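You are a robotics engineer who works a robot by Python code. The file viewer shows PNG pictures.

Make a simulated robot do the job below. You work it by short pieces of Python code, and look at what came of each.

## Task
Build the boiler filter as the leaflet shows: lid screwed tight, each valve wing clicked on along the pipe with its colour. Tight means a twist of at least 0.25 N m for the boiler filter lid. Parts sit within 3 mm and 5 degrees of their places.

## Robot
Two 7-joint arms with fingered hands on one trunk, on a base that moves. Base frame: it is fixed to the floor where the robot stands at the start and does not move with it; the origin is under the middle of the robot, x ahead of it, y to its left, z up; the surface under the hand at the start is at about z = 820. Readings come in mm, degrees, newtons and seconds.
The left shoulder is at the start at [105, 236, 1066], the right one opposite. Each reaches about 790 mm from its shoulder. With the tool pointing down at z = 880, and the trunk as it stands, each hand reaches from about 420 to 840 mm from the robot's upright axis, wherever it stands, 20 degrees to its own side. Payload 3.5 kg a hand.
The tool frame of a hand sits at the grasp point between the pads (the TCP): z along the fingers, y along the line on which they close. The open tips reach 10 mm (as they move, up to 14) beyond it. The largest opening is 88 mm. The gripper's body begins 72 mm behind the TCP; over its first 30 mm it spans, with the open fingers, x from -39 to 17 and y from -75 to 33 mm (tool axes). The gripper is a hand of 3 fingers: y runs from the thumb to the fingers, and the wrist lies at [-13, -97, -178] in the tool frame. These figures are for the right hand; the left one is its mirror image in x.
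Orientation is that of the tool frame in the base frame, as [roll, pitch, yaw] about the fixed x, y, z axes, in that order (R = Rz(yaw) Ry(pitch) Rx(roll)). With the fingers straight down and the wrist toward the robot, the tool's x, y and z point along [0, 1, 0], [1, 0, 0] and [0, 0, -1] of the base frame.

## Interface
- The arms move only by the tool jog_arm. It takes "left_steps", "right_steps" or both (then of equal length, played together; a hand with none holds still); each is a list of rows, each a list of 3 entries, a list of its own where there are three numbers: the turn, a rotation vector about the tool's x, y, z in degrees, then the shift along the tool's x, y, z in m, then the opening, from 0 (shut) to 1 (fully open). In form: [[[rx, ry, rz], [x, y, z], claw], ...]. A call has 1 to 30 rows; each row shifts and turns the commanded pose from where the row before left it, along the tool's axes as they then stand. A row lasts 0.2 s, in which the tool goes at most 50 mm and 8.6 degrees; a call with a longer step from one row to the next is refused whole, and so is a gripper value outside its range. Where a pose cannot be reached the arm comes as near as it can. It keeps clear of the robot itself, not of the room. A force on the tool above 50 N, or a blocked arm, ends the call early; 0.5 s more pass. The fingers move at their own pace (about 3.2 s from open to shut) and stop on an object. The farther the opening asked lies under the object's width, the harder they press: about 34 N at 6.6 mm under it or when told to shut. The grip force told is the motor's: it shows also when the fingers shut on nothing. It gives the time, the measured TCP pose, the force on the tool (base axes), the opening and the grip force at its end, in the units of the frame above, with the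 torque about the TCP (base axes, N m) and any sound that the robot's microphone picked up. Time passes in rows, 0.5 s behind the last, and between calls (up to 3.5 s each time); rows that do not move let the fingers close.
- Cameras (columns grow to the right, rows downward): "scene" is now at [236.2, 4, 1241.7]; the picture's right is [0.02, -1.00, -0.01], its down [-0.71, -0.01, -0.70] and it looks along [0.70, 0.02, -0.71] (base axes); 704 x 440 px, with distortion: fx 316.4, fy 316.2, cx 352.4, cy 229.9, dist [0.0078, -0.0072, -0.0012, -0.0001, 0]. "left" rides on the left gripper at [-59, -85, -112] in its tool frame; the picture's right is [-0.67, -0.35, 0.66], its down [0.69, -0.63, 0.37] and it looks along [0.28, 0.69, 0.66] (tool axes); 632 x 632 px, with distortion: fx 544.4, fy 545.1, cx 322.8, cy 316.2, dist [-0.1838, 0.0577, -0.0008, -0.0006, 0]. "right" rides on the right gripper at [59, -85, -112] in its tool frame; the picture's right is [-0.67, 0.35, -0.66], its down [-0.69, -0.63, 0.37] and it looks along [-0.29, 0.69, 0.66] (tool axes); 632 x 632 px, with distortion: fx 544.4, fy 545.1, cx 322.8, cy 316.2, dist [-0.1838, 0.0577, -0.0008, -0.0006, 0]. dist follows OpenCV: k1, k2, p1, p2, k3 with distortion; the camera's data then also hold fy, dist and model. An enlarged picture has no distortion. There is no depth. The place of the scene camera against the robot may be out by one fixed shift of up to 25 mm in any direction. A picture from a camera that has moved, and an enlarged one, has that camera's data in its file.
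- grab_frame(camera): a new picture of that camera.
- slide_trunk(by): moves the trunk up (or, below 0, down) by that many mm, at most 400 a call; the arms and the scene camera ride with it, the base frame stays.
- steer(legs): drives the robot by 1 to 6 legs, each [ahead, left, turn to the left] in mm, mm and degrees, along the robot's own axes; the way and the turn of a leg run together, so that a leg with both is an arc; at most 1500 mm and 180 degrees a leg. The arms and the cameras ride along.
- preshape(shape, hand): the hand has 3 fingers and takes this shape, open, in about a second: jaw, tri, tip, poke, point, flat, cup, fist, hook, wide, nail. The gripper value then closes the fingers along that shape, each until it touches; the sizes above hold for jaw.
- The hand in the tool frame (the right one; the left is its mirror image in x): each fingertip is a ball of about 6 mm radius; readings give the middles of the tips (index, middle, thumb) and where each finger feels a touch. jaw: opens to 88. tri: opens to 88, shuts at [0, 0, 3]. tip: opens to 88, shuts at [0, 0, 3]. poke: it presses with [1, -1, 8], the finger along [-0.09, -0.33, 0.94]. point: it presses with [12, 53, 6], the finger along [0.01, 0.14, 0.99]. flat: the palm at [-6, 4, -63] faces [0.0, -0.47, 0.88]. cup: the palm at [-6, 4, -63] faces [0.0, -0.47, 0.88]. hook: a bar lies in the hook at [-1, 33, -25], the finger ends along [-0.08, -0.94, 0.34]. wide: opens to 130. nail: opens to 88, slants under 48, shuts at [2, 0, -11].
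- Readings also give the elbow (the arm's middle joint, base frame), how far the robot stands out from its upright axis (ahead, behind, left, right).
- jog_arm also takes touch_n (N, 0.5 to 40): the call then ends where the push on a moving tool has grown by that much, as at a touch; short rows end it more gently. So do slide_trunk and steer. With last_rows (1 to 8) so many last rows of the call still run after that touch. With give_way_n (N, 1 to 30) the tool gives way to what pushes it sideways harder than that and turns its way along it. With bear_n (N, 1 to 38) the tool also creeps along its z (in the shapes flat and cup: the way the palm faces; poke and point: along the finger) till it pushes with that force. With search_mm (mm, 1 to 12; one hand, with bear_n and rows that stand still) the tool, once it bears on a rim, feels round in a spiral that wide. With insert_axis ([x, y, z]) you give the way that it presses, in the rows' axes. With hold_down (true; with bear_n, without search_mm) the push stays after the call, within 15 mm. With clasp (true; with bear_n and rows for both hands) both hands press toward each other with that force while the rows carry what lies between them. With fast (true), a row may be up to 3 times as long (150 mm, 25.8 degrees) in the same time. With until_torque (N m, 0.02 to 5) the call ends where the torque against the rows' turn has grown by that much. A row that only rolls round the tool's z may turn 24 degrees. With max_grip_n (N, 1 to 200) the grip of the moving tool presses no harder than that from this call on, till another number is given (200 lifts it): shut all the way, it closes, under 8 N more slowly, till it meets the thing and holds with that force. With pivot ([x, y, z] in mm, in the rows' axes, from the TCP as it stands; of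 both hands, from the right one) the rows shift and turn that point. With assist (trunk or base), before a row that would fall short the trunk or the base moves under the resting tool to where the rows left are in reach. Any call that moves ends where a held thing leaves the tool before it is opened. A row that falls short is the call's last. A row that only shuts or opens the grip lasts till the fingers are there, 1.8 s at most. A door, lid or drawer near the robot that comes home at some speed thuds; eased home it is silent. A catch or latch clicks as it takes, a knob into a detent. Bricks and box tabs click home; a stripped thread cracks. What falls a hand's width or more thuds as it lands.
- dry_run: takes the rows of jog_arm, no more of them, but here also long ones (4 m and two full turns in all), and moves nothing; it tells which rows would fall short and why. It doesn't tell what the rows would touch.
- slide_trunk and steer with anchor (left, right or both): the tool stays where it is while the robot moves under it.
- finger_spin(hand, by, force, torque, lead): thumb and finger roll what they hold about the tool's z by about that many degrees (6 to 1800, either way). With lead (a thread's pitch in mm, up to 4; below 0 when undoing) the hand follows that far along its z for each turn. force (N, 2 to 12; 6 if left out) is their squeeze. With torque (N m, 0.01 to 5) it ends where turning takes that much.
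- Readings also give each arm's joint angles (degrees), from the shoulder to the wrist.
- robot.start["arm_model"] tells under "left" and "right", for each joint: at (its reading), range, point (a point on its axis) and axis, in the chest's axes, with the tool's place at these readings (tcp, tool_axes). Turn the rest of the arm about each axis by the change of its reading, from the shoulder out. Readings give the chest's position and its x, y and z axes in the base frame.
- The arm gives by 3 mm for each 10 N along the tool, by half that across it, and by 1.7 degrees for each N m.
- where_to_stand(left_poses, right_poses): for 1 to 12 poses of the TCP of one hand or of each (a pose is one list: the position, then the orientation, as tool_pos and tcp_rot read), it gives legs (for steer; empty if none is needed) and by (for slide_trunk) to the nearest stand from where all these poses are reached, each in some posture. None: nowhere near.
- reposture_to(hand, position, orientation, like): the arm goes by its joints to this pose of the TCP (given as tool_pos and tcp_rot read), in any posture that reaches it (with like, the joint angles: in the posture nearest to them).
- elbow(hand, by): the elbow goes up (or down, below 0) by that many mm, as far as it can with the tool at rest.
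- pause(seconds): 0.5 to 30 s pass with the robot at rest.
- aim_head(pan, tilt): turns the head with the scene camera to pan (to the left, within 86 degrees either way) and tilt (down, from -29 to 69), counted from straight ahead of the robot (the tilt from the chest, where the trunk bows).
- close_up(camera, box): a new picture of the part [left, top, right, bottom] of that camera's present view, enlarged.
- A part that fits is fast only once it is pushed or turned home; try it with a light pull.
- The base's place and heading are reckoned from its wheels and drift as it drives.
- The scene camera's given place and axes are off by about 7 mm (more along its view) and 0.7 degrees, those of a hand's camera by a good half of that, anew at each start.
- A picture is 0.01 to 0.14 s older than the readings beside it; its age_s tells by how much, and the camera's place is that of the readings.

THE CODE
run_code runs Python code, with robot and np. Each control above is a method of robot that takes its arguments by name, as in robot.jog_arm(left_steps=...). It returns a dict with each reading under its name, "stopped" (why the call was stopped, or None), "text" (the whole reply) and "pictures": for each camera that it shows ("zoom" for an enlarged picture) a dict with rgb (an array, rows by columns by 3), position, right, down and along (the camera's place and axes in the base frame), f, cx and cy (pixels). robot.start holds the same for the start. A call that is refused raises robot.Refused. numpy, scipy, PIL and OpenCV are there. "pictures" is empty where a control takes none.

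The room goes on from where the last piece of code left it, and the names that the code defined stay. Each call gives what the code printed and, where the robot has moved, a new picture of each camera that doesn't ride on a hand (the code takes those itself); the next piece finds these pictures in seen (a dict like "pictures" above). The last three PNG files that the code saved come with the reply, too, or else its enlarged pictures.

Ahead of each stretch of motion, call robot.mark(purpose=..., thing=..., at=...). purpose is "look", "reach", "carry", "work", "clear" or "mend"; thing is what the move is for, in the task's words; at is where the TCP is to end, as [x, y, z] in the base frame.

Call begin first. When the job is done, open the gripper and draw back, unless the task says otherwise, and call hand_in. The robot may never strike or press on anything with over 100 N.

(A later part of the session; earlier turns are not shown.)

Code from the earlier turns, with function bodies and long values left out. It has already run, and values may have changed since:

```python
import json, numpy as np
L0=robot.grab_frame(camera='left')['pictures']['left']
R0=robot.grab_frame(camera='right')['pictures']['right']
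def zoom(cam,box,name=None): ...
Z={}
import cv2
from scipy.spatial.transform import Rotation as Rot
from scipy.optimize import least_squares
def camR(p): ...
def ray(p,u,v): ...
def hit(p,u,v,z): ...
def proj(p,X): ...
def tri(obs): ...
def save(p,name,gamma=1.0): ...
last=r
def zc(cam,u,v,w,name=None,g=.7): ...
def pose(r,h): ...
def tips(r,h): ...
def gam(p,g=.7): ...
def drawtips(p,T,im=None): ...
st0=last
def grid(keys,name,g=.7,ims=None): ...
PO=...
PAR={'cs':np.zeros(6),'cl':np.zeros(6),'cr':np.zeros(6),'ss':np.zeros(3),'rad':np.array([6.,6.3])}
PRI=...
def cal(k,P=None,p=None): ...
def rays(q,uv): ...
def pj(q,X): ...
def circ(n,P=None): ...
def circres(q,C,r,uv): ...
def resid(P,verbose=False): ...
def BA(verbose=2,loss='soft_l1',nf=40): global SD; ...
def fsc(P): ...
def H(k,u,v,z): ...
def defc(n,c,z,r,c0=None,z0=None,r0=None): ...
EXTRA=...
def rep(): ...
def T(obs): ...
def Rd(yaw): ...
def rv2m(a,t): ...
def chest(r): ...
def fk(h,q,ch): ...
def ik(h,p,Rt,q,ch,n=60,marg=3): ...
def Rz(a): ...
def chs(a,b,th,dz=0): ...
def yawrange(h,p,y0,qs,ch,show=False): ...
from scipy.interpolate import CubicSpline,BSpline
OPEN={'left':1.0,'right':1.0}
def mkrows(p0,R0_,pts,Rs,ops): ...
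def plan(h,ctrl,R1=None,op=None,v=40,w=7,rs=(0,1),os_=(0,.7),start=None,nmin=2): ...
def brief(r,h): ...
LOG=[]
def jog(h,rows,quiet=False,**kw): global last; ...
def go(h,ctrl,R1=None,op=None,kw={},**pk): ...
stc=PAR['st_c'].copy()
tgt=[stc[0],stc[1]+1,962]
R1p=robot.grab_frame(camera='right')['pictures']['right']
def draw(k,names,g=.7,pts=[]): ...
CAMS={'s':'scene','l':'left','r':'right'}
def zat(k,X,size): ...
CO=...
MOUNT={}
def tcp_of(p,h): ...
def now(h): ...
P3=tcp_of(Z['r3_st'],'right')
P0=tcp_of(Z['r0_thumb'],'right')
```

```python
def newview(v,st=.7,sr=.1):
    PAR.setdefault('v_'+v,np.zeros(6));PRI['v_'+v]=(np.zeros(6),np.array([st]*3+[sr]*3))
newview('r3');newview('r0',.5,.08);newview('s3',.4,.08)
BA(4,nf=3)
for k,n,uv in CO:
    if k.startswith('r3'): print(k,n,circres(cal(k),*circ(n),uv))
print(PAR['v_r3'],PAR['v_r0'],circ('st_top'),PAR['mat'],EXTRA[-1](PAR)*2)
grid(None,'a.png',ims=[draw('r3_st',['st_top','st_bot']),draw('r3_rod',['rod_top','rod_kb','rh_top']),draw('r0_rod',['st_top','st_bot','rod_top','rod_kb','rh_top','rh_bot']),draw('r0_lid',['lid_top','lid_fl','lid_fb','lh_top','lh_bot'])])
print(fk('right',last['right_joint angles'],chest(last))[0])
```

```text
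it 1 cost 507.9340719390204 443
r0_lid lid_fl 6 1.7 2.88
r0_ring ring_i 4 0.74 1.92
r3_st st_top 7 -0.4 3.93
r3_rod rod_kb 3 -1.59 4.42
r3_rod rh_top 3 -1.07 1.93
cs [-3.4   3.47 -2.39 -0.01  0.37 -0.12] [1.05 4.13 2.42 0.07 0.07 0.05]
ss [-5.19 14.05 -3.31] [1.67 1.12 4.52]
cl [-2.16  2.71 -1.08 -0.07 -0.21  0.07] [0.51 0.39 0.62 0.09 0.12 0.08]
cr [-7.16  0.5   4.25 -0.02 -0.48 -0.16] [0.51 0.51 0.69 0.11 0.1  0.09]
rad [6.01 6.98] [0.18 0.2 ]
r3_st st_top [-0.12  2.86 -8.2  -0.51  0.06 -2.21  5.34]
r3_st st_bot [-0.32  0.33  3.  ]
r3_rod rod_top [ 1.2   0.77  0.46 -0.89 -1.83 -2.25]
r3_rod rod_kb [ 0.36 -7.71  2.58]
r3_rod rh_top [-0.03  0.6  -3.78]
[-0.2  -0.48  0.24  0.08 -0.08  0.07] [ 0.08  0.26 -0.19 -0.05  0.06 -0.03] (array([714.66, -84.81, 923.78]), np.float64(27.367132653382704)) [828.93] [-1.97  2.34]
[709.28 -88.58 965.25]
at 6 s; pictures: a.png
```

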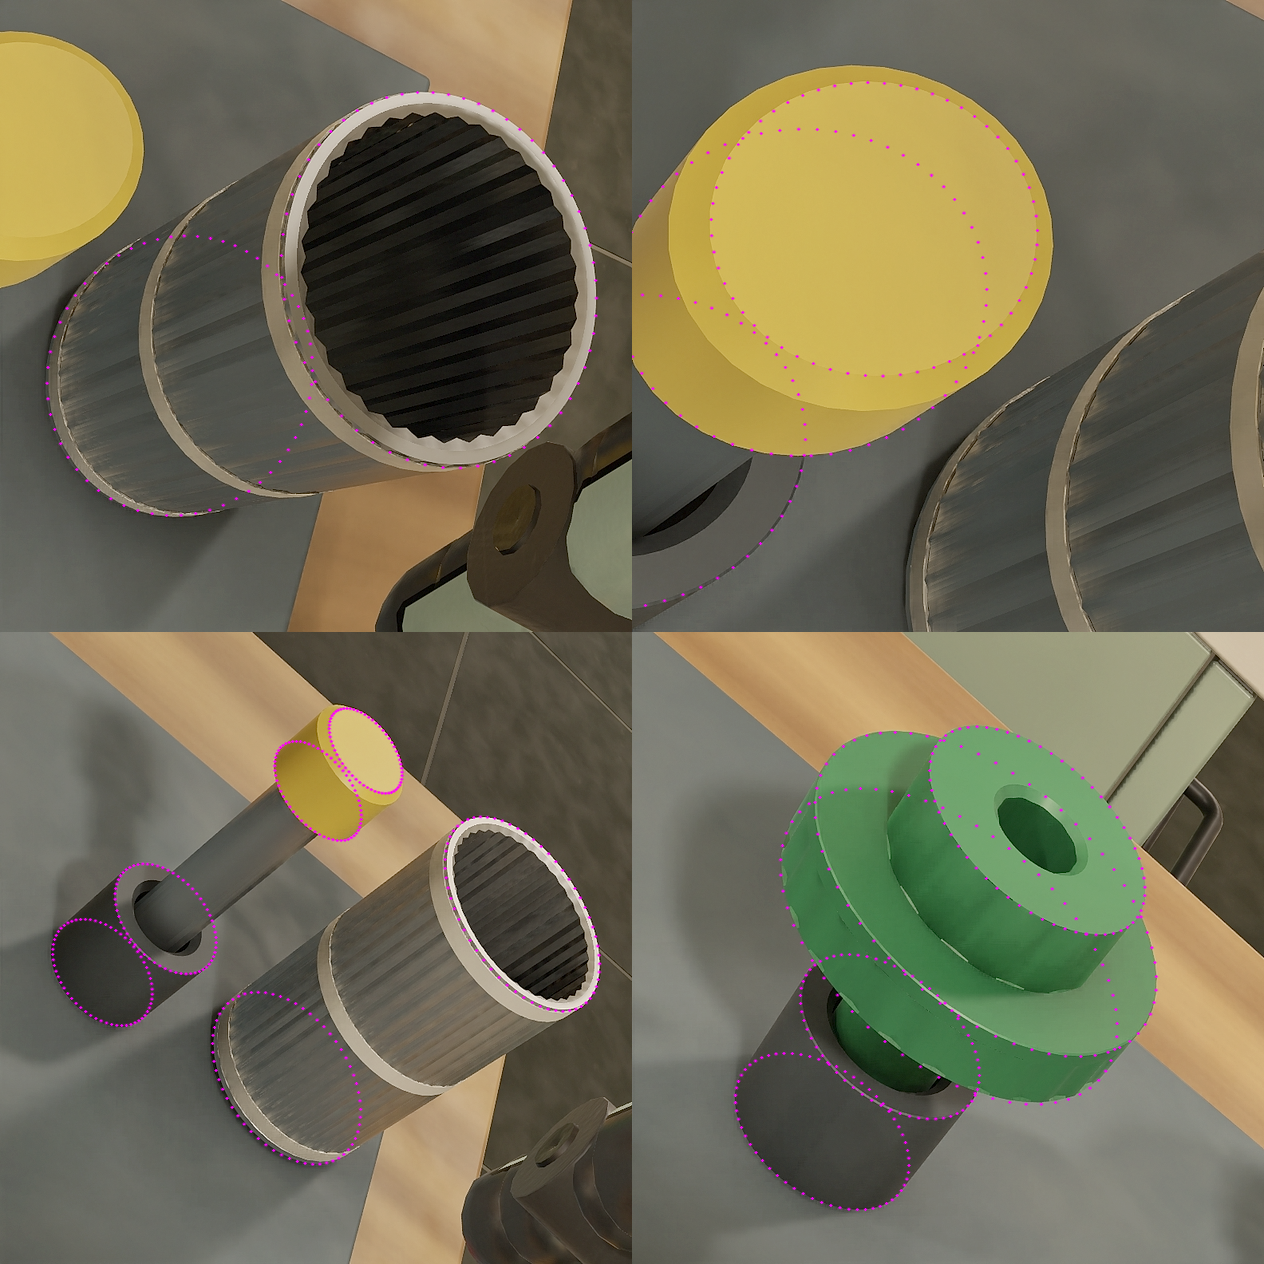

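```python
stc=PAR['st_c'].copy()
tgt=np.r_[stc,920]+Rd(85)@[1,0,0]
robot.mark(purpose='reach',thing='strainer',at=tgt.tolist())
r=go('right',[tgt],Rd(85),op=.8,start=now('right'),v=15)
print(now('right')[0],tgt)
Z['r4_st']=zc('right',290,420,420,'a.png')
save(drawtips(cal('r4_st'),now('right')[0]+np.array(last['right_fingertips'])@now('right')[1].T,draw('r4_st',['st_top','st_bot'])),'a.png')
```

```text
t 7.4 stopped: None
   right_tool_pos [717.0, -83.9, 921.0]
   right_tcp_rot [-179.9, -0.3, 84.7]
   right_force [0.3, 1.0, 0.2]
   right_wrist_torque [-0.01, -0.02, -0.03]
   right_opening 73.2
   right_grip_force 0.0
   right_shape jaw
   right_fingertips [[5.2, 40.2, 4.5], [-9.5, 40.3, 4.0], [0.1, -37.0, 3.9]]
   right_joint angles [108.1, 38.3, -84.7, 64.5, -131.7, 76.6, -139.6]
   right_elbow [403.5, -284.0, 1116.0]
   right joints allow a turn about the tool's z of [50.0, -20.0]
  * chest position [48.7, 0.6, 1062.8]
   rows 4 err [ 2.25 -0.09  1.  ]
[716.92 -83.37 919.7 ] [714.75 -83.81 920.  ]
at 7 s; pictures: scene, a.png
```

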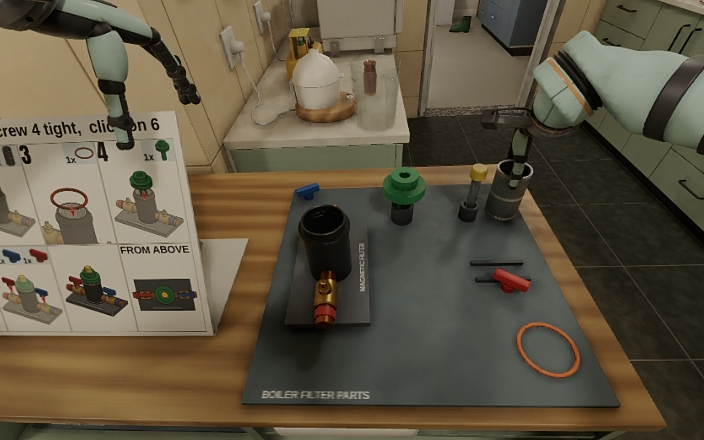

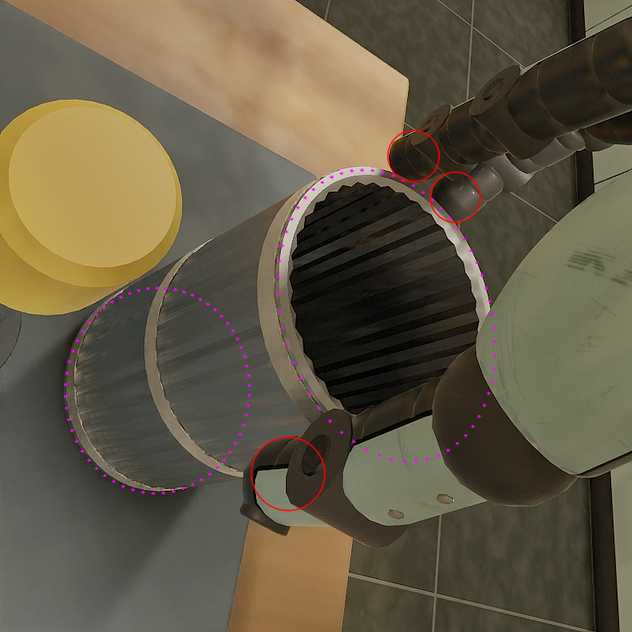

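```python
robot.mark(purpose='reach',thing='strainer',at=[713.5,-83.6,920])
rows=[[[0,0,0],[-.0002,-.002,0],.75],[[0,0,0],[-.0002,-.002,0],.70],[[0,0,0],[0,0,0],.66],[[0,0,0],[0,0,0],0]]
r=jog('right',rows,max_grip_n=12)
print(now('right')[0]);print(r['text'][-300:])
Z['r5_st']=zc('right',290,420,420,'a.png')
save(drawtips(cal('r5_st'),now('right')[0]+np.array(last['right_fingertips'])@now('right')[1].T,draw('r5_st',['st_top','st_bot','rod_top'])),'a.png')
zat('s5_st',[716,-86,885],190);save(draw('s5_st',['st_top','st_bot','rod_top']),'b.png')
```

```text
t 9.3 stopped: None
   right_tool_pos [712.8, -84.2, 920.4]
   right_tcp_rot [-179.9, -0.3, 84.7]
   right_force [0.3, -0.3, 0.5]
   right_mean force [-0.04, 0.26, -0.16]
   right_wrist_torque [0.02, -0.01, 0.0]
   right_opening 47.2
   right_grip_force 12.5
   right_shape jaw
   right_fingertips [[4.4, 31.3, 3.0], [-10.5, 30.6, 3.4], [-0.6, -29.0, 3.2]]
   right_touch [[3.8, 27.3, 2.9], [-8.7, 26.7, 2.2], [0.0, -24.5, 2.7]]
   right_joint angles [108.2, 38.9, -84.8, 65.8, -131.9, 76.9, -138.9]
   right_elbow [402.9, -282.9, 1119.8]
   right joints allow a turn about the tool's z of [50.0, -30.0]
  * chest position [48.8, 0.6, 1062.8]
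[712.17 -83.97 920.25]
l's z of: [50.0, -30.0]
trunk travel left (down, up): [-148.0, 307.0]
robot x, y, heading: [1.2, -0.0, 0.0]
stands out: [770.0, 234.0, 582.0, 357.0]
chest position: [48.8, 0.6, 1062.8]
chest axes: [[0.9684, -0.0003, -0.2492], [0.0, 1.0, -0.0011], [0.2492, 0.001, 0.9684]]
head pan, tilt: [15.1, 31.0]
at 9 s; pictures: scene, a.png, b.png
```

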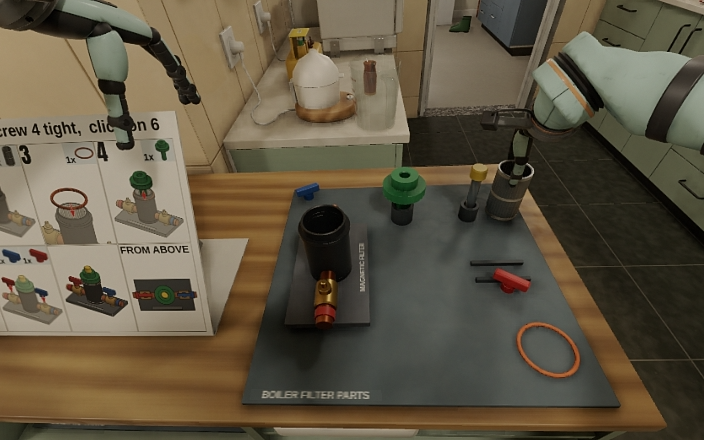

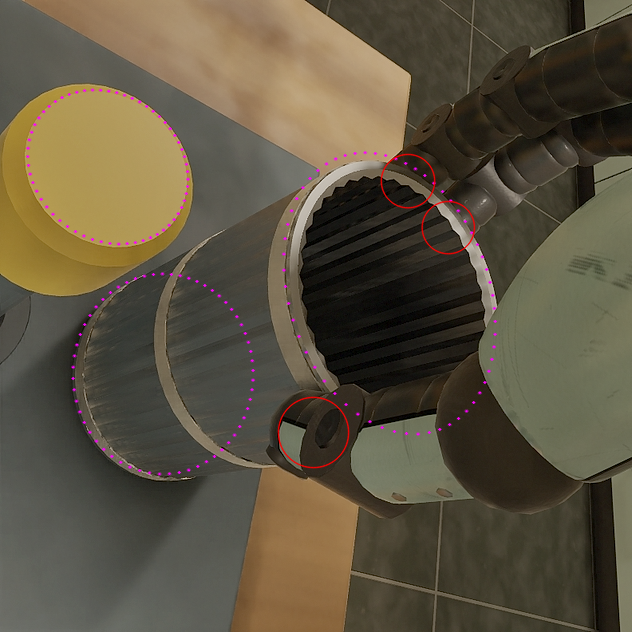

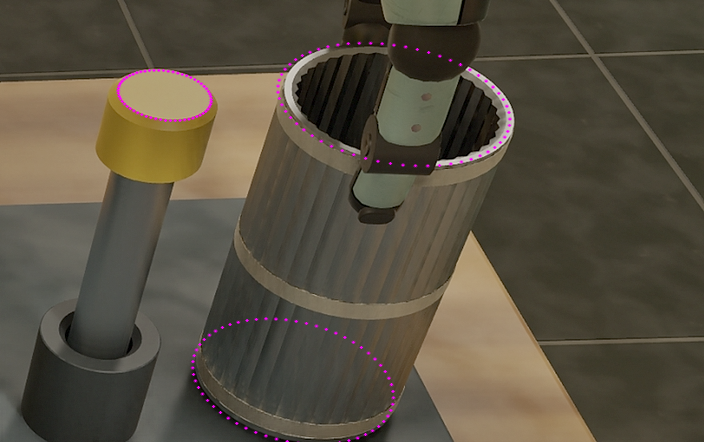

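```python
bdc=PAR['bd_c'].copy()
Rt=Rd(125)
tgt=np.r_[bdc,1048]-Rt@[-1.2,1.4,0]
robot.mark(purpose='carry',thing='strainer',at=tgt.tolist())
p=pose(last,'right')[0]
r=go('right',[p+[0,0,70],[620,-70,1062],[530,140,1062],tgt],Rt,v=32)
print(now('right')[0],tgt)
Z['r6_st']=zc('right',270,420,460)
Z['r6_bd']=zc('right',150,480,260)
zat('s6_bd',np.r_[bdc,955],130);zat('s6_st',np.r_[bdc,1030],130)
grid(None,'a.png',ims=[draw('r6_st',['bd_in','bd_fl']),draw('r6_bd',['bd_in','bd_fl'],.55)])
grid(None,'b.png',ims=[draw('s6_st',['bd_in','bd_fl']),draw('s6_bd',['bd_in','bd_fl'],.55)])
```

```text
t 12.9 stopped: None
   right_tool_pos [513.0, 186.6, 1045.9]
   right_tcp_rot [-179.7, -0.1, 124.9]
   right_force [0.3, 0.3, -1.2]
   right_wrist_torque [0.0, -0.03, 0.04]
   right_opening 46.0
   right_grip_force 12.1
   right_shape jaw
   right_fingertips [[5.0, 30.7, 2.5], [-8.7, 31.1, 2.3], [1.2, -28.6, 2.5]]
   right_touch [[4.2, 26.9, 3.0], [-7.2, 27.2, 2.3], [-0.1, -25.0, 2.6]]
   right_joint angles [127.8, 19.9, -75.8, 74.6, -119.4, 82.2, -150.8]
   right_elbow [378.0, -161.2, 1199.2]
   right joints allow a turn about the tool's z of [30.0, -20.0]
  * chest position [48.4, 1.8, 1065.7]
   rows 16 err [-1.1   3.32 -2.1 ]
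[ 511.09  186.11 1044.65] [ 514.1   183.28 1048.  ]
at 13 s; pictures: scene, a.png, b.png
```

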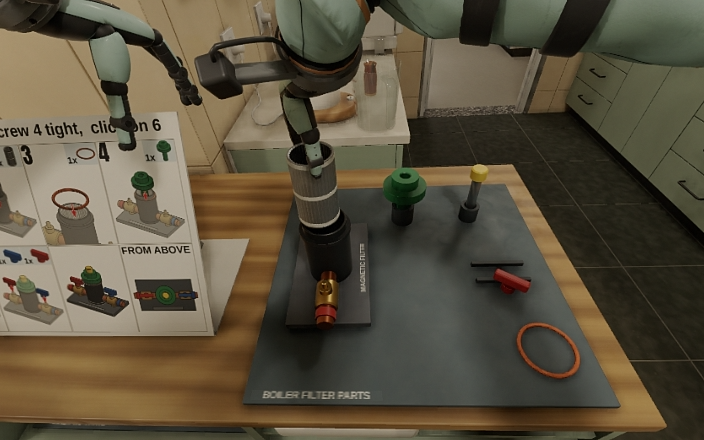

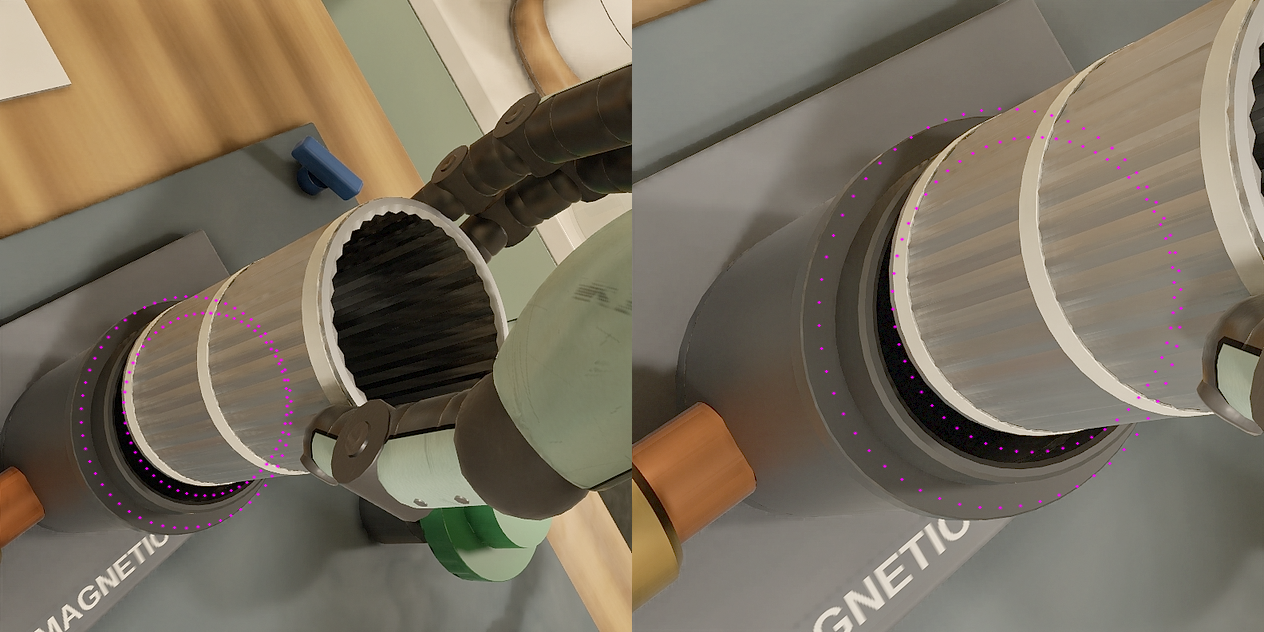

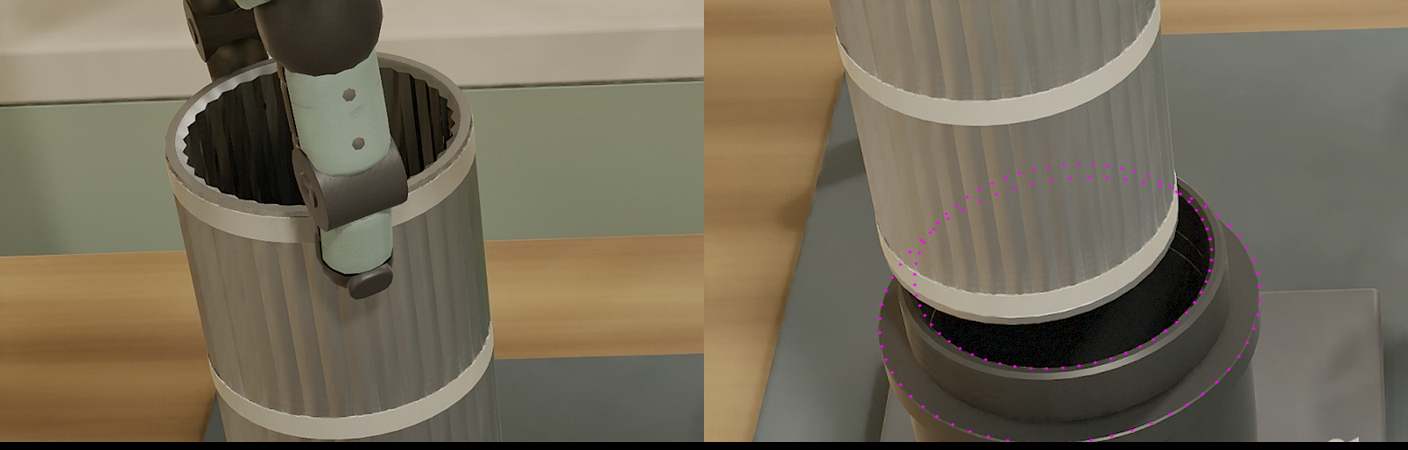

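```python
from scipy.ndimage import map_coordinates,gaussian_filter
def snap(k,uv,z,r,w=4,n=24,full=False):
    """refine rough points (ordered along an arc of a level circle) to edge points"""
    q=cal(k);uv=np.array(uv,float);im=gaussian_filter((Z[k]['rgb']/255.)**.6,(.7,.7,0))
    X=np.array([H(k,u,v,z) for u,v in uv])[:,:2]
    A=np.c_[2*X,np.ones(len(X))];s=np.linalg.lstsq(A,(X**2).sum(1),rcond=None)[0];c=s[:2]
    fit=lambda uv,c,r0:least_squares(lambda x:np.r_[circres(q,np.r_[x[:2],z],x[2],uv),(x[2]-r)/2],np.r_[c,r0],loss='soft_l1',f_scale=.5).x
    x=fit(uv,c,r)
    a=np.unwrap(np.arctan2(*(X-x[:2]).T[::-1]));t=np.linspace(0,2*np.pi,n,endpoint=False) if full else np.linspace(a.min(),a.max(),n)
    for ww in(w,2):
        f=lambda t:pj(q,np.r_[x[:2],z]+x[2]*np.c_[np.cos(t),np.sin(t),0*t])
        u=f(t);tg=f(t+.01)-u;tg/=np.linalg.norm(tg,axis=1)[:,None];nr=np.c_[-tg[:,1],tg[:,0]]
        ss=np.arange(-ww-.5,ww+.51,.25);out=[]
        for i in range(len(t)):
            pr=0
            for d in(-2,-1,0,1,2):
                pp=u[i]+ss[:,None]*nr[i]+d*tg[i];pr=pr+np.array([map_coordinates(im[...,c_],pp.T[::-1],order=1,mode='nearest') for c_ in range(3)])
            g=np.linalg.norm(pr[:,4:]-pr[:,:-4],axis=0);j=g.argmax()
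            if 0<j<len(g)-1 and 2<u[i,0]<im.shape[1]-2 and 2<u[i,1]<im.shape[0]-2: out.append(u[i]+ss[j+2]*nr[i])
        out=np.array(out);x=fit(out,x[:2],x[2])
    e=circres(q,np.r_[x[:2],z],x[2],out);return out[np.abs(e)<1.2]
def addc(k,n,uv,**kw):
    C,r=circ(n);pts=snap(k,uv,C[2],r,**kw)
    CO[:]=[c for c in CO if not(c[0]==k and c[1]==n)];CO.append((k,n,pts));return pts
def showpts(k,g=.6):
    im=gam(Z[k],g)
    for kk,n,uv in CO:
        if kk==k:
            for u in uv: cv2.circle(im,(int(u[0]*16),int(u[1]*16)),18,(0,255,0),-1,cv2.LINE_AA,4)
    return im
for k,n,uv in list(CO):
    if n in('lid_top','rod_top','bd_in','ring_o','ring_i') and k!='l0_lid': addc(k,n,uv,full=True)
for k,n,uv in list(CO):
    if n in('bd_fl','lh_bot','rh_bot','lid_fb') : addc(k,n,uv)
newview('r6',1.2,.15);newview('s6',.5,.1);newview('r3',1.2,.15);newview('r0',1.,.12)
defc('h_bot','hb_c','hb_z','hb_r',[513,187],955,27.3);defc('h_top','ht_c','ht_z','st_r',[513,187],1049)
defc('h_mid','hm_c','hm_z','hb_r',[513,187],999)
addc('r6_bd','bd_in',[(262,215),(241,300),(275,400),(340,455),(400,467),(460,450)])
addc('r6_bd','bd_fl',[(345,117),(250,152),(190,230),(171,320),(215,450),(345,520),(440,492),(490,443)])
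addc('s6_bd','bd_in',[(215,305),(265,354),(340,369),(440,343),(508,255),(485,203)])
addc('s6_bd','bd_fl',[(185,285),(175,325),(215,402),(290,439),(450,422),(535,357),(556,295),(525,225)])
addc('r6_bd','h_bot',[(290,190),(259,270),(290,375),(350,425),(410,436)])
addc('s6_bd','h_bot',[(185,265),(230,310),(305,324),(400,300),(465,245)])
addc('r6_bd','h_mid',[(425,100),(387,210),(420,330),(490,402),(550,416)])
addc('s6_bd','h_mid',[(140,65),(195,113),(275,126),(380,100),(452,40)])
addc('s6_st','h_top',[(260,64),(195,98),(165,148),(210,198),(290,211),(430,178),(474,118),(440,70),(395,55)])
Z['r6_blue']=zc('right',270,310,120);Z['r6_leaf']=zc('right',80,250,120)
grid(None,'a.png',ims=[showpts('r6_bd'),showpts('s6_bd'),draw('r6_blue',[],pts=[PAR['p_matFL']]),draw('r6_leaf',[],pts=[PAR['p_leafb']])])
```

```text
at 13 s; pictures: a.png
```

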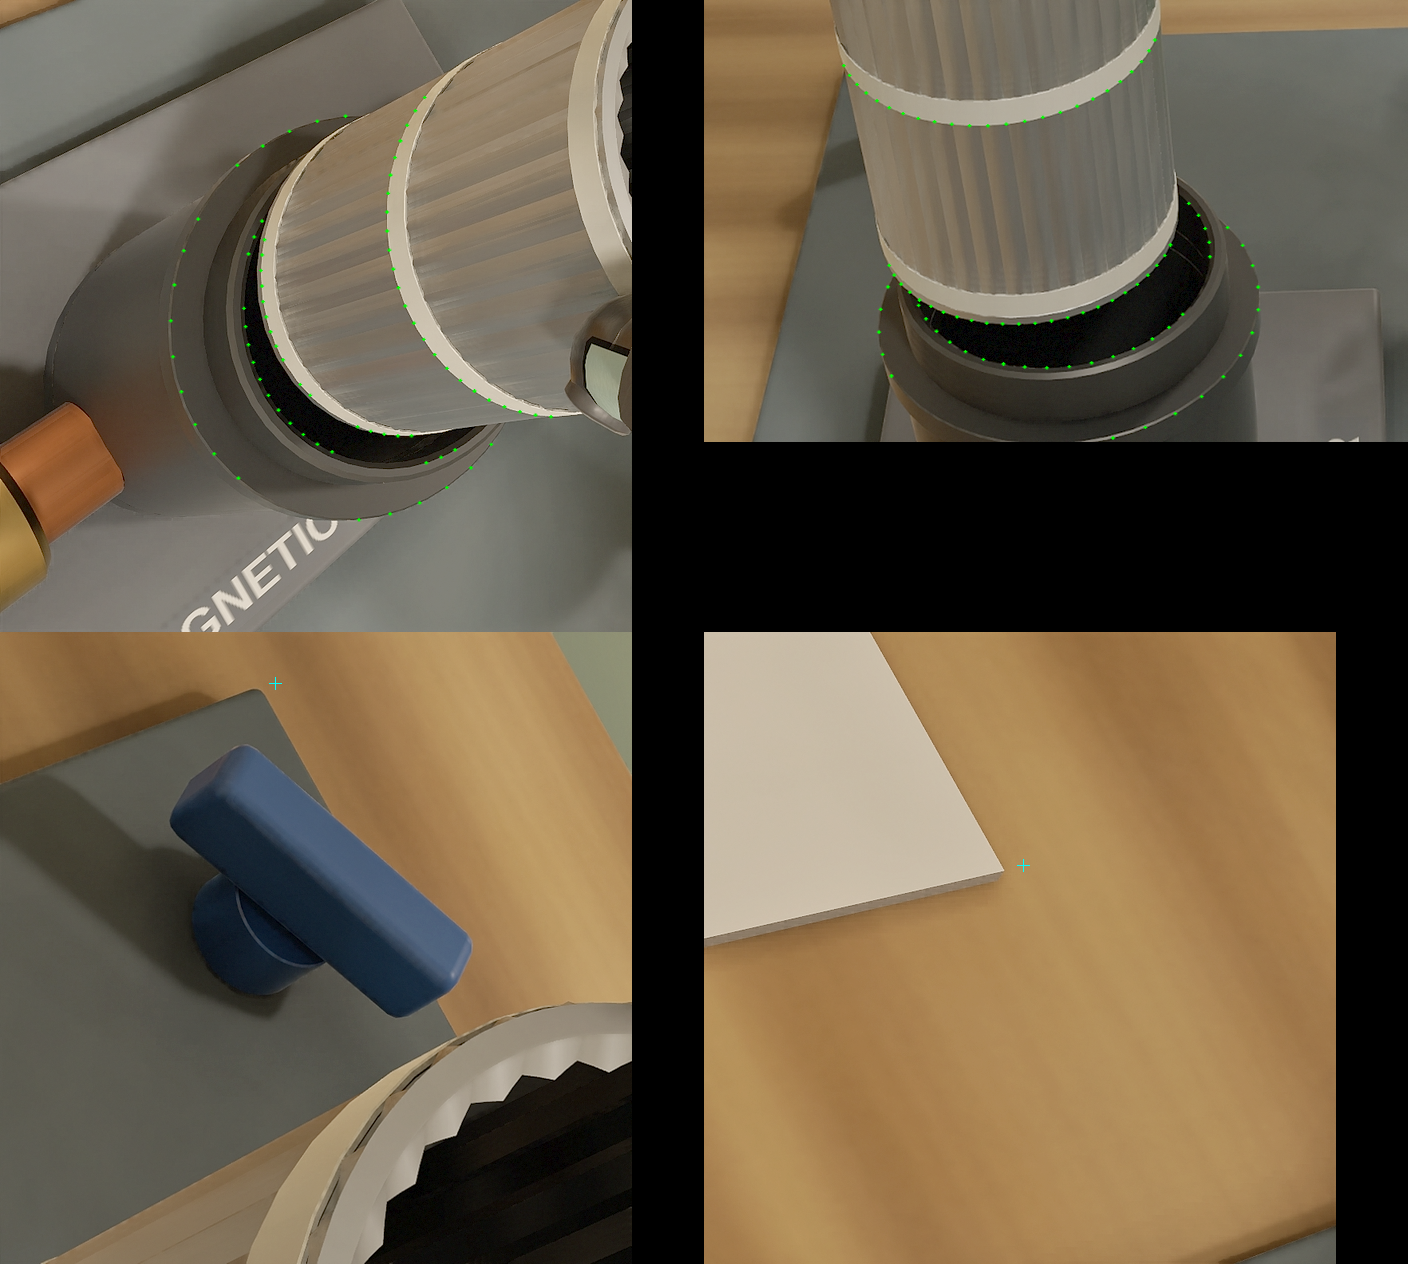

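```python
import inspect
PO['matFL'].append(('r6_blue',261,57));PO['leafb'].append(('r6_leaf',300,239));PO['plFL'].append(('r6_st',204,230));PO['plFR'].append(('s6_bd',672,290))
addc('r6_st','h_top',[(400,197),(350,213),(323,290),(335,360),(355,397)])
o=CO[-1][2];addc('r6_st','h_top',[(400,197),(450,219),(490,272),(507,320)]);CO[-1]=('r6_st','h_top',np.r_[o,CO[-1][2]])
BA(2,nf=4)
for n in['h_top','h_mid','h_bot','bd_in','bd_fl']: print(n,circ(n))
for v in PAR:
    if v.startswith('v_'): print(v,PAR[v])
im=showpts('r6_bd',.5);save(cv2.resize(im[150:530,150:530],None,fx=3,fy=3,interpolation=cv2.INTER_CUBIC),'a.png')
```

```text
it 2 cost 582.3033812654078 1166
cnt_top [943.33 113.61 848.17] [ 1.    1.46  1.3   0.03 -0.7  -2.12]
cnt_bot [944.22 113.16 825.6 ] [-0.23 -0.45 -1.14  0.92 -0.26 -2.11]
cnt_gap [935.64 143.47 824.34] [-1.09 -2.59 -1.64  0.44 -0.03  0.9 ]
plFR [626.41 149.88 839.36] [ 0.5  -0.66 -0.6   0.22 -0.73 -0.68 -0.4   2.8   1.11  0.27]
b5 [ 564.   -117.47  835.48] [ 2.03  0.58 -1.   -0.13 -1.35  0.74]
r0_tips [ 0.09  0.4   0.01 -0.31 -0.58]
s2_ltips [0.41 0.95 0.25]
l0_lid lid_top 5 -0.7 0.96
r0_lid lid_fl 6 1.86 3.0
r0_lid lh_top 3 -0.55 1.05
s2_rod rod_kb 3 -0.64 1.09
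r0_rod st_top 6 0.77 0.8
s2_rod st_bot 4 -0.75 0.83
r3_st st_top 7 -0.08 3.75
r3_st st_bot 3 1.26 1.45
r3_rod rod_kb 3 -1.76 5.41
r3_rod rh_top 3 -1.46 2.36
s2_ring ring_i 18 -1.98 2.28
s2_body bd_fl 18 -0.32 1.0
r6_bd bd_in 17 2.04 2.45
cs [-2.76  2.88 -2.53  0.02  0.37 -0.15] [0.99 4.02 2.31 0.06 0.07 0.05]
ss [-5.78 14.5  -3.96] [1.63 1.08 4.39]
cl [-2.06  2.75 -1.03 -0.06 -0.24  0.05] [0.51 0.39 0.61 0.09 0.12 0.07]
cr [-6.76  0.37  4.37  0.04 -0.43 -0.17] [0.75 0.73 0.94 0.11 0.1  0.1 ]
rad [6.01 7.  ] [0.18 0.21]
h_top (array([ 516.13,  186.37, 1048.58]), np.float64(27.33503026840462))
h_mid (array([ 514.12,  186.42, 1001.82]), np.float64(27.502584361991282))
h_bot (array([514.52, 187.03, 956.27]), np.float64(27.502584361991282))
bd_in (array([515.34, 183.03, 945.42]), np.float64(27.91076827245843))
bd_fl (array([515.34, 183.03, 934.27]), np.float64(36.31385641378503))
v_s0 [-0.    0.03 -0.09  0.    0.02  0.01]
v_l0 [-0.    0.01  0.    0.   -0.    0.  ]
v_s2 [-0.04 -0.05  0.03  0.    0.02  0.01]
v_r0 [-0.24  0.37 -0.79 -0.04  0.08 -0.02]
v_s1 [ 0.04 -0.01  0.11  0.02 -0.02 -0.04]
v_r3 [-1.09 -0.19  0.13  0.06 -0.13  0.21]
v_s3 [ 0.05  0.02 -0.11 -0.    0.    0.01]
v_r6 [ 1.79  0.62  0.44 -0.01  0.02 -0.06]
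v_s6 [-0.1   0.11 -0.05 -0.01 -0.04 -0.  ]
at 13 s; pictures: a.png
```

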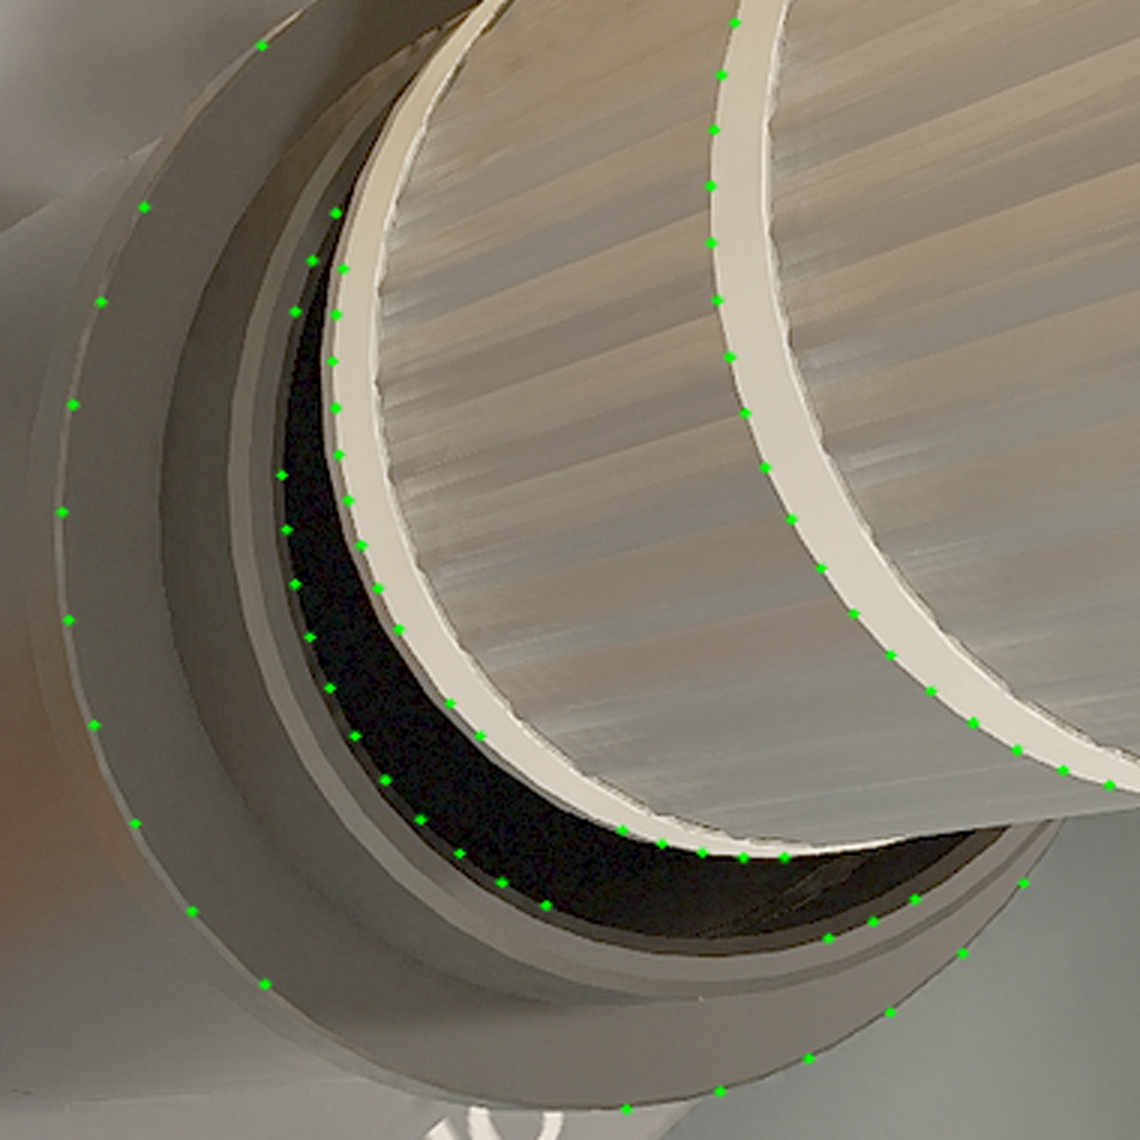

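```python
def rel(h,d,R1=None,op=None,kw={},**pk):
    return go(h,[pose(last,h)[0]+np.array(d,float)],R1,op,kw,**pk)
robot.mark(purpose='carry',thing='strainer',at=[513.9,182.8,1040])
r=rel('right',[.9,-3.8,-5.5],v=3)
zat('s7_bd',np.r_[bdc,955],130);Z['r7_bd']=zc('right',150,480,260)
def autoc(k,C,r,a0,a1,w=6):
    q=cal(k);t=np.radians(np.linspace(a0,a1,7));uv=pj(q,np.array(C)+r*np.c_[np.cos(t),np.sin(t),0*t]);return snap(k,uv,C[2],r,w=w)
def fitxy(k,pts,z,r):
    q=cal(k);c0=np.mean([H(k,u,v,z)[:2] for u,v in pts],0);d=q['position'][:2]-c0
    s=least_squares(lambda x:circres(q,np.r_[x,z],r,pts),c0-d/np.linalg.norm(d)*r*.4,loss='soft_l1',f_scale=.5);return s.x,round(float(np.std(s.fun)),2),len(pts)
dp=pose(last,'right')[0]-np.array([513.0,186.6,1045.9])
hm=(circ('h_mid')[0]+dp,27.5);hb=(circ('h_bot')[0]+dp,27.5)
print(hm,fitxy('s7_bd',autoc('s7_bd',*hm,135,280),hm[0][2],27.5))
print(circ('bd_fl'),fitxy('s7_bd',autoc('s7_bd',*circ('bd_fl'),100,320,w=4),PAR['bd_zf'][0],PAR['bd_rf'][0]))
print(now('right')[0])
PAR['v_r7']=PAR['v_r6'].copy();newview('r7',1.2,.15)
grid(None,'a.png',ims=[draw('r7_bd',['bd_in','bd_fl',hm,hb],.55),draw('s7_bd',['bd_in','bd_fl',hm,hb],.55)])
```

```text
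t 14.1 stopped: None
   right_tool_pos [513.7, 180.5, 1041.9]
   right_tcp_rot [-179.7, -0.1, 124.9]
   right_force [-0.2, -1.0, -0.4]
   right_wrist_torque [-0.02, 0.03, 0.02]
   right_opening 46.0
   right_grip_force 11.6
   right_shape jaw
   right_fingertips [[5.0, 30.7, 2.5], [-8.7, 31.1, 2.3], [1.2, -28.6, 2.5]]
   right_touch [[4.6, 26.5, 3.3], [-8.2, 26.8, 3.0], [0.2, -24.8, 2.4]]
   right_joint angles [126.6, 20.7, -75.0, 76.0, -120.9, 82.9, -150.7]
   right_elbow [380.1, -169.2, 1194.5]
   right joints allow a turn about the tool's z of [30.0, -20.0]
  * chest position [48.5, 2.3, 1064.2]
   rows 4 err [-0.2 -2.3  1.5]
(array([514.82, 180.32, 997.82]), 27.5) (array([516.09, 180.78]), 0.43, 24)
(array([515.34, 183.03, 934.27]), np.float64(36.31385641378503)) (array([515.19, 182.87]), 0.29, 17)
[ 513.79  180.75 1040.14]
at 14 s; pictures: scene, a.png
```

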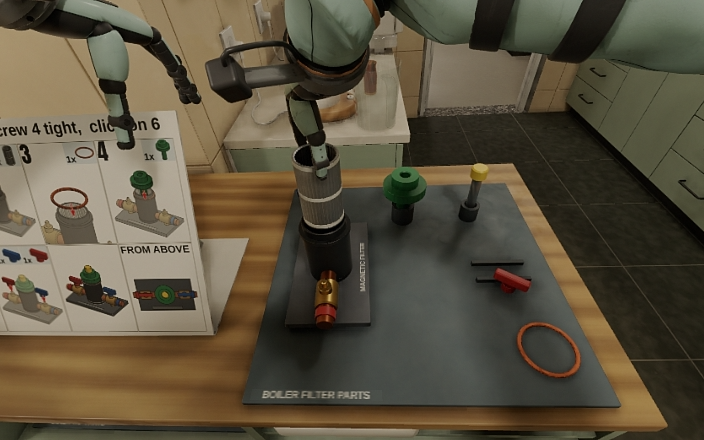

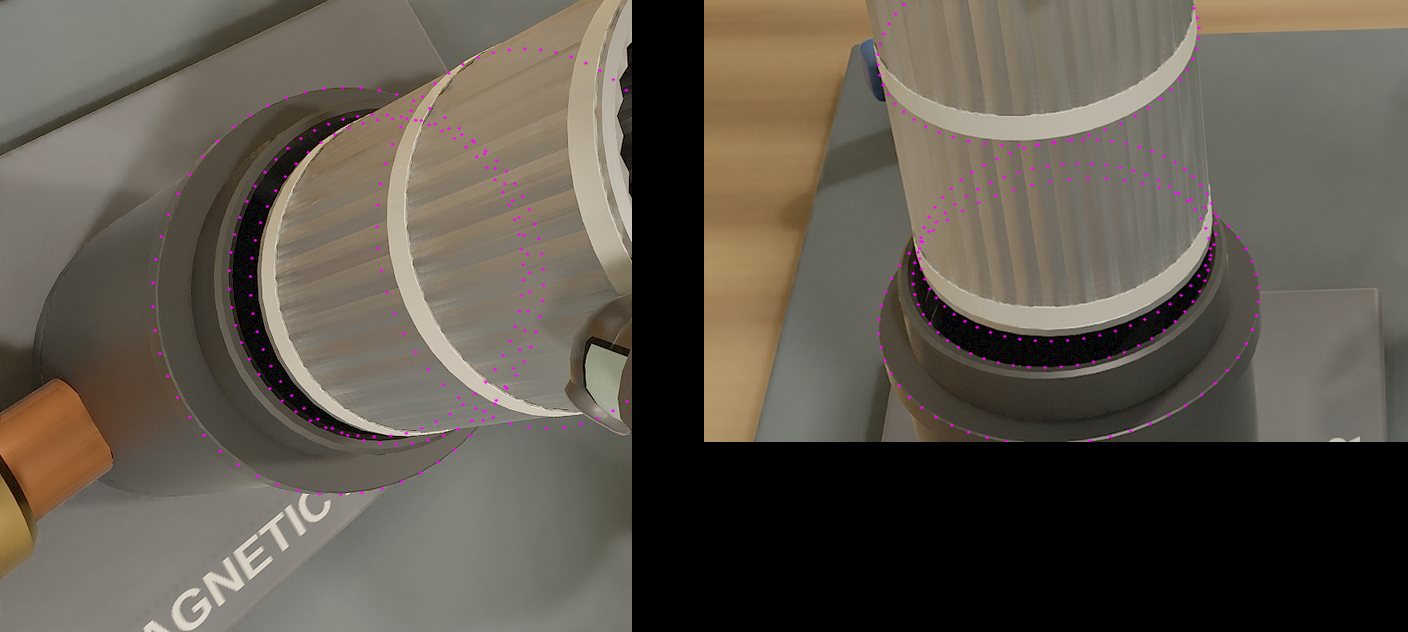

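```python
def wrows(h,ds,op=None):
    R=pose(last,h)[1];Rl=Rd(Rot.from_matrix(R).as_euler('xyz',degrees=True)[2]) if R[2,2]<-.999 else R
    ops=[OPEN[h] if op is None else op]*len(ds) if not isinstance(op,list) else op
    return [[[0,0,0],(Rl.T@np.array(d,float)/1000).tolist(),float(o)] for d,o in zip(ds,ops)]
robot.mark(purpose='carry',thing='strainer',at=[513.3,182.7,957])
rows=wrows('right',[[-.3,1.6,-1],[-.1,.6,-2],[0,0,-3],[0,0,-3],[0,0,-3],[0,0,-3]]+[[0,0,-5]]*14)
r=jog('right',rows,touch_n=5)
zat('s8_bd',np.r_[bdc,955],130);Z['r8_bd']=zc('right',340,400,420)
grid(None,'a.png',ims=[draw('r8_bd',['bd_in','bd_fl'],.55),draw('s8_bd',['bd_in','bd_fl'],.55)])
```

```text
t 18.5 stopped: None
   right_tool_pos [512.3, 184.2, 958.9]
   right_tcp_rot [-179.7, -0.1, 124.9]
   right_force [-0.4, -0.1, -0.6]
   right_wrist_torque [0.01, -0.03, 0.0]
   right_opening 46.0
   right_grip_force 11.4
   right_shape jaw
   right_fingertips [[5.0, 30.7, 2.5], [-8.7, 31.1, 2.3], [0.4, -29.0, 2.1]]
   right_touch [[4.5, 27.3, 2.8], [-7.6, 27.3, 2.5], [-1.2, -24.8, 2.5]]
   right_joint angles [119.5, 18.9, -79.6, 81.2, -127.6, 76.5, -141.3]
   right_elbow [392.8, -170.9, 1152.9]
   right joints allow a turn about the tool's z of [40.0, -20.0]
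  * chest position [48.3, 2.3, 1064.3]
at 19 s; pictures: scene, a.png
```

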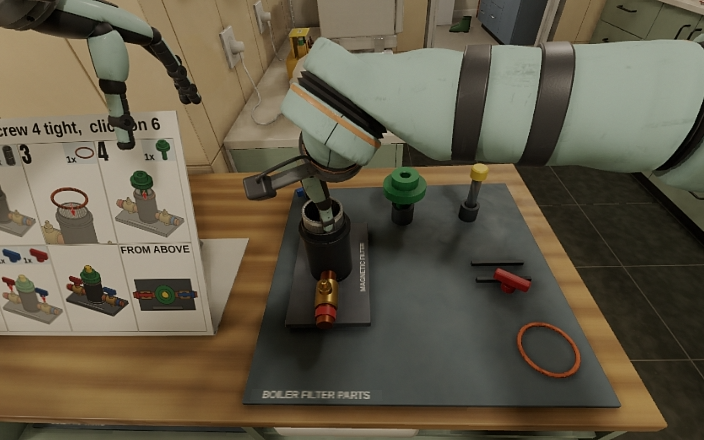

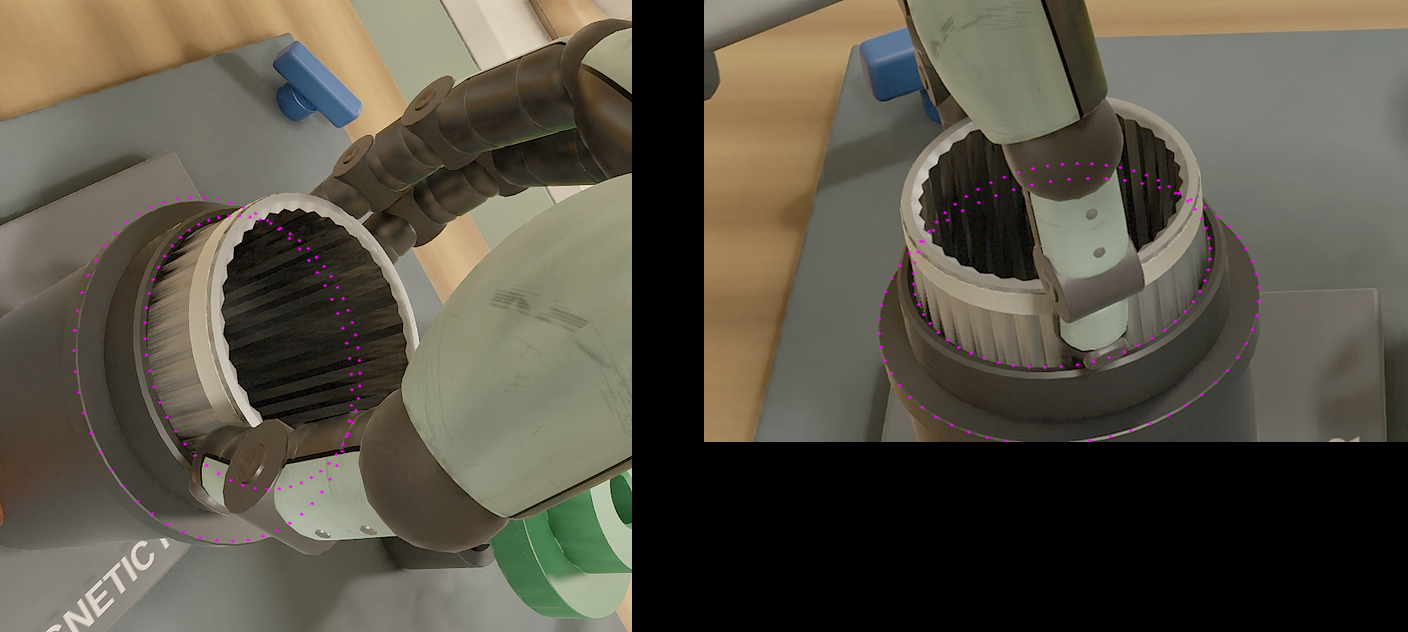

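```python
robot.mark(purpose='clear',thing='strainer',at=[513,183,956])
rows=wrows('right',[[.5,-.6,-2],[0,0,-1],[0,0,0]],[0,0,.72])
r=jog('right',rows)
zat('s9_bd',np.r_[bdc,945],130);Z['r9_bd']=zc('right',340,400,420)
grid(None,'a.png',ims=[draw('r9_bd',['bd_in','bd_fl'],.55),draw('s9_bd',['bd_in','bd_fl'],.55)])
if r['right_opening']>57 and not r.get('right_touch'):
    rc=PAR['ring_c'].copy();Rt=Rd(120)
    tgt=np.r_[rc,856]-Rt@[-1,2,0]
    robot.mark(purpose='reach',thing='sealing ring',at=tgt.tolist())
    p=pose(last,'right')[0]
    r=go('right',[p+[0,0,35],[490,20,985],tgt+[0,0,60],tgt],Rt,op=1.0,os_=(.1,.7))
    Z['r10_ring']=zc('right',290,420,420);zat('s10_ring',np.r_[rc,840],150)
    grid(None,'b.png',ims=[draw('r10_ring',['ring_o','ring_i']),drawtips(cal('s10_ring'),tips(last,'right'),draw('s10_ring',['ring_o','ring_i']))])
    print(now('right')[0])
    zat('s10_bd',np.r_[bdc,945],110);save(Z['s10_bd'],'c.png',.6)
```

```text
t 20.0 stopped: None
   right_tool_pos [514.1, 183.4, 955.5]
   right_tcp_rot [-179.7, -0.1, 124.9]
   right_force [-0.2, 0.2, -0.5]
   right_wrist_torque [0.01, -0.03, 0.03]
   right_opening 63.2
   right_grip_force 0.1
   right_shape jaw
   right_fingertips [[4.8, 36.6, 3.2], [-8.9, 38.0, 2.9], [1.8, -38.0, 3.3]]
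   right_joint angles [119.2, 18.9, -79.8, 81.1, -127.8, 76.1, -141.2]
   right_elbow [391.7, -167.2, 1148.1]
   right joints allow a turn about the tool's z of [40.0, -20.0]
  * chest position [48.2, 2.3, 1064.3]
t 22.8 stopped: None
   right_tool_pos [451.0, -129.8, 854.7]
   right_tcp_rot [179.7, 0.0, 120.0]
   right_force [-0.4, -1.3, 0.3]
   right_wrist_torque [-0.01, 0.02, 0.02]
   right_opening 82.3
   right_grip_force 0.1
   right_shape jaw
   right_fingertips [[4.7, 47.8, 3.2], [-10.4, 49.7, 3.3], [-0.5, -49.9, 0.3]]
   right_joint angles [92.6, 75.1, -83.6, 137.1, -147.5, 66.2, -130.4]
   right_elbow [305.4, -460.5, 1105.2]
   right joints allow a turn about the tool's z of [350.0, -30.0]
  * chest position [46.8, 1.7, 1065.3]
   rows 12 err [ 0.46 -3.91 -1.3 ]
[ 449.68 -129.41  852.62]
at 23 s; pictures: scene, a.png, b.png, c.png
```

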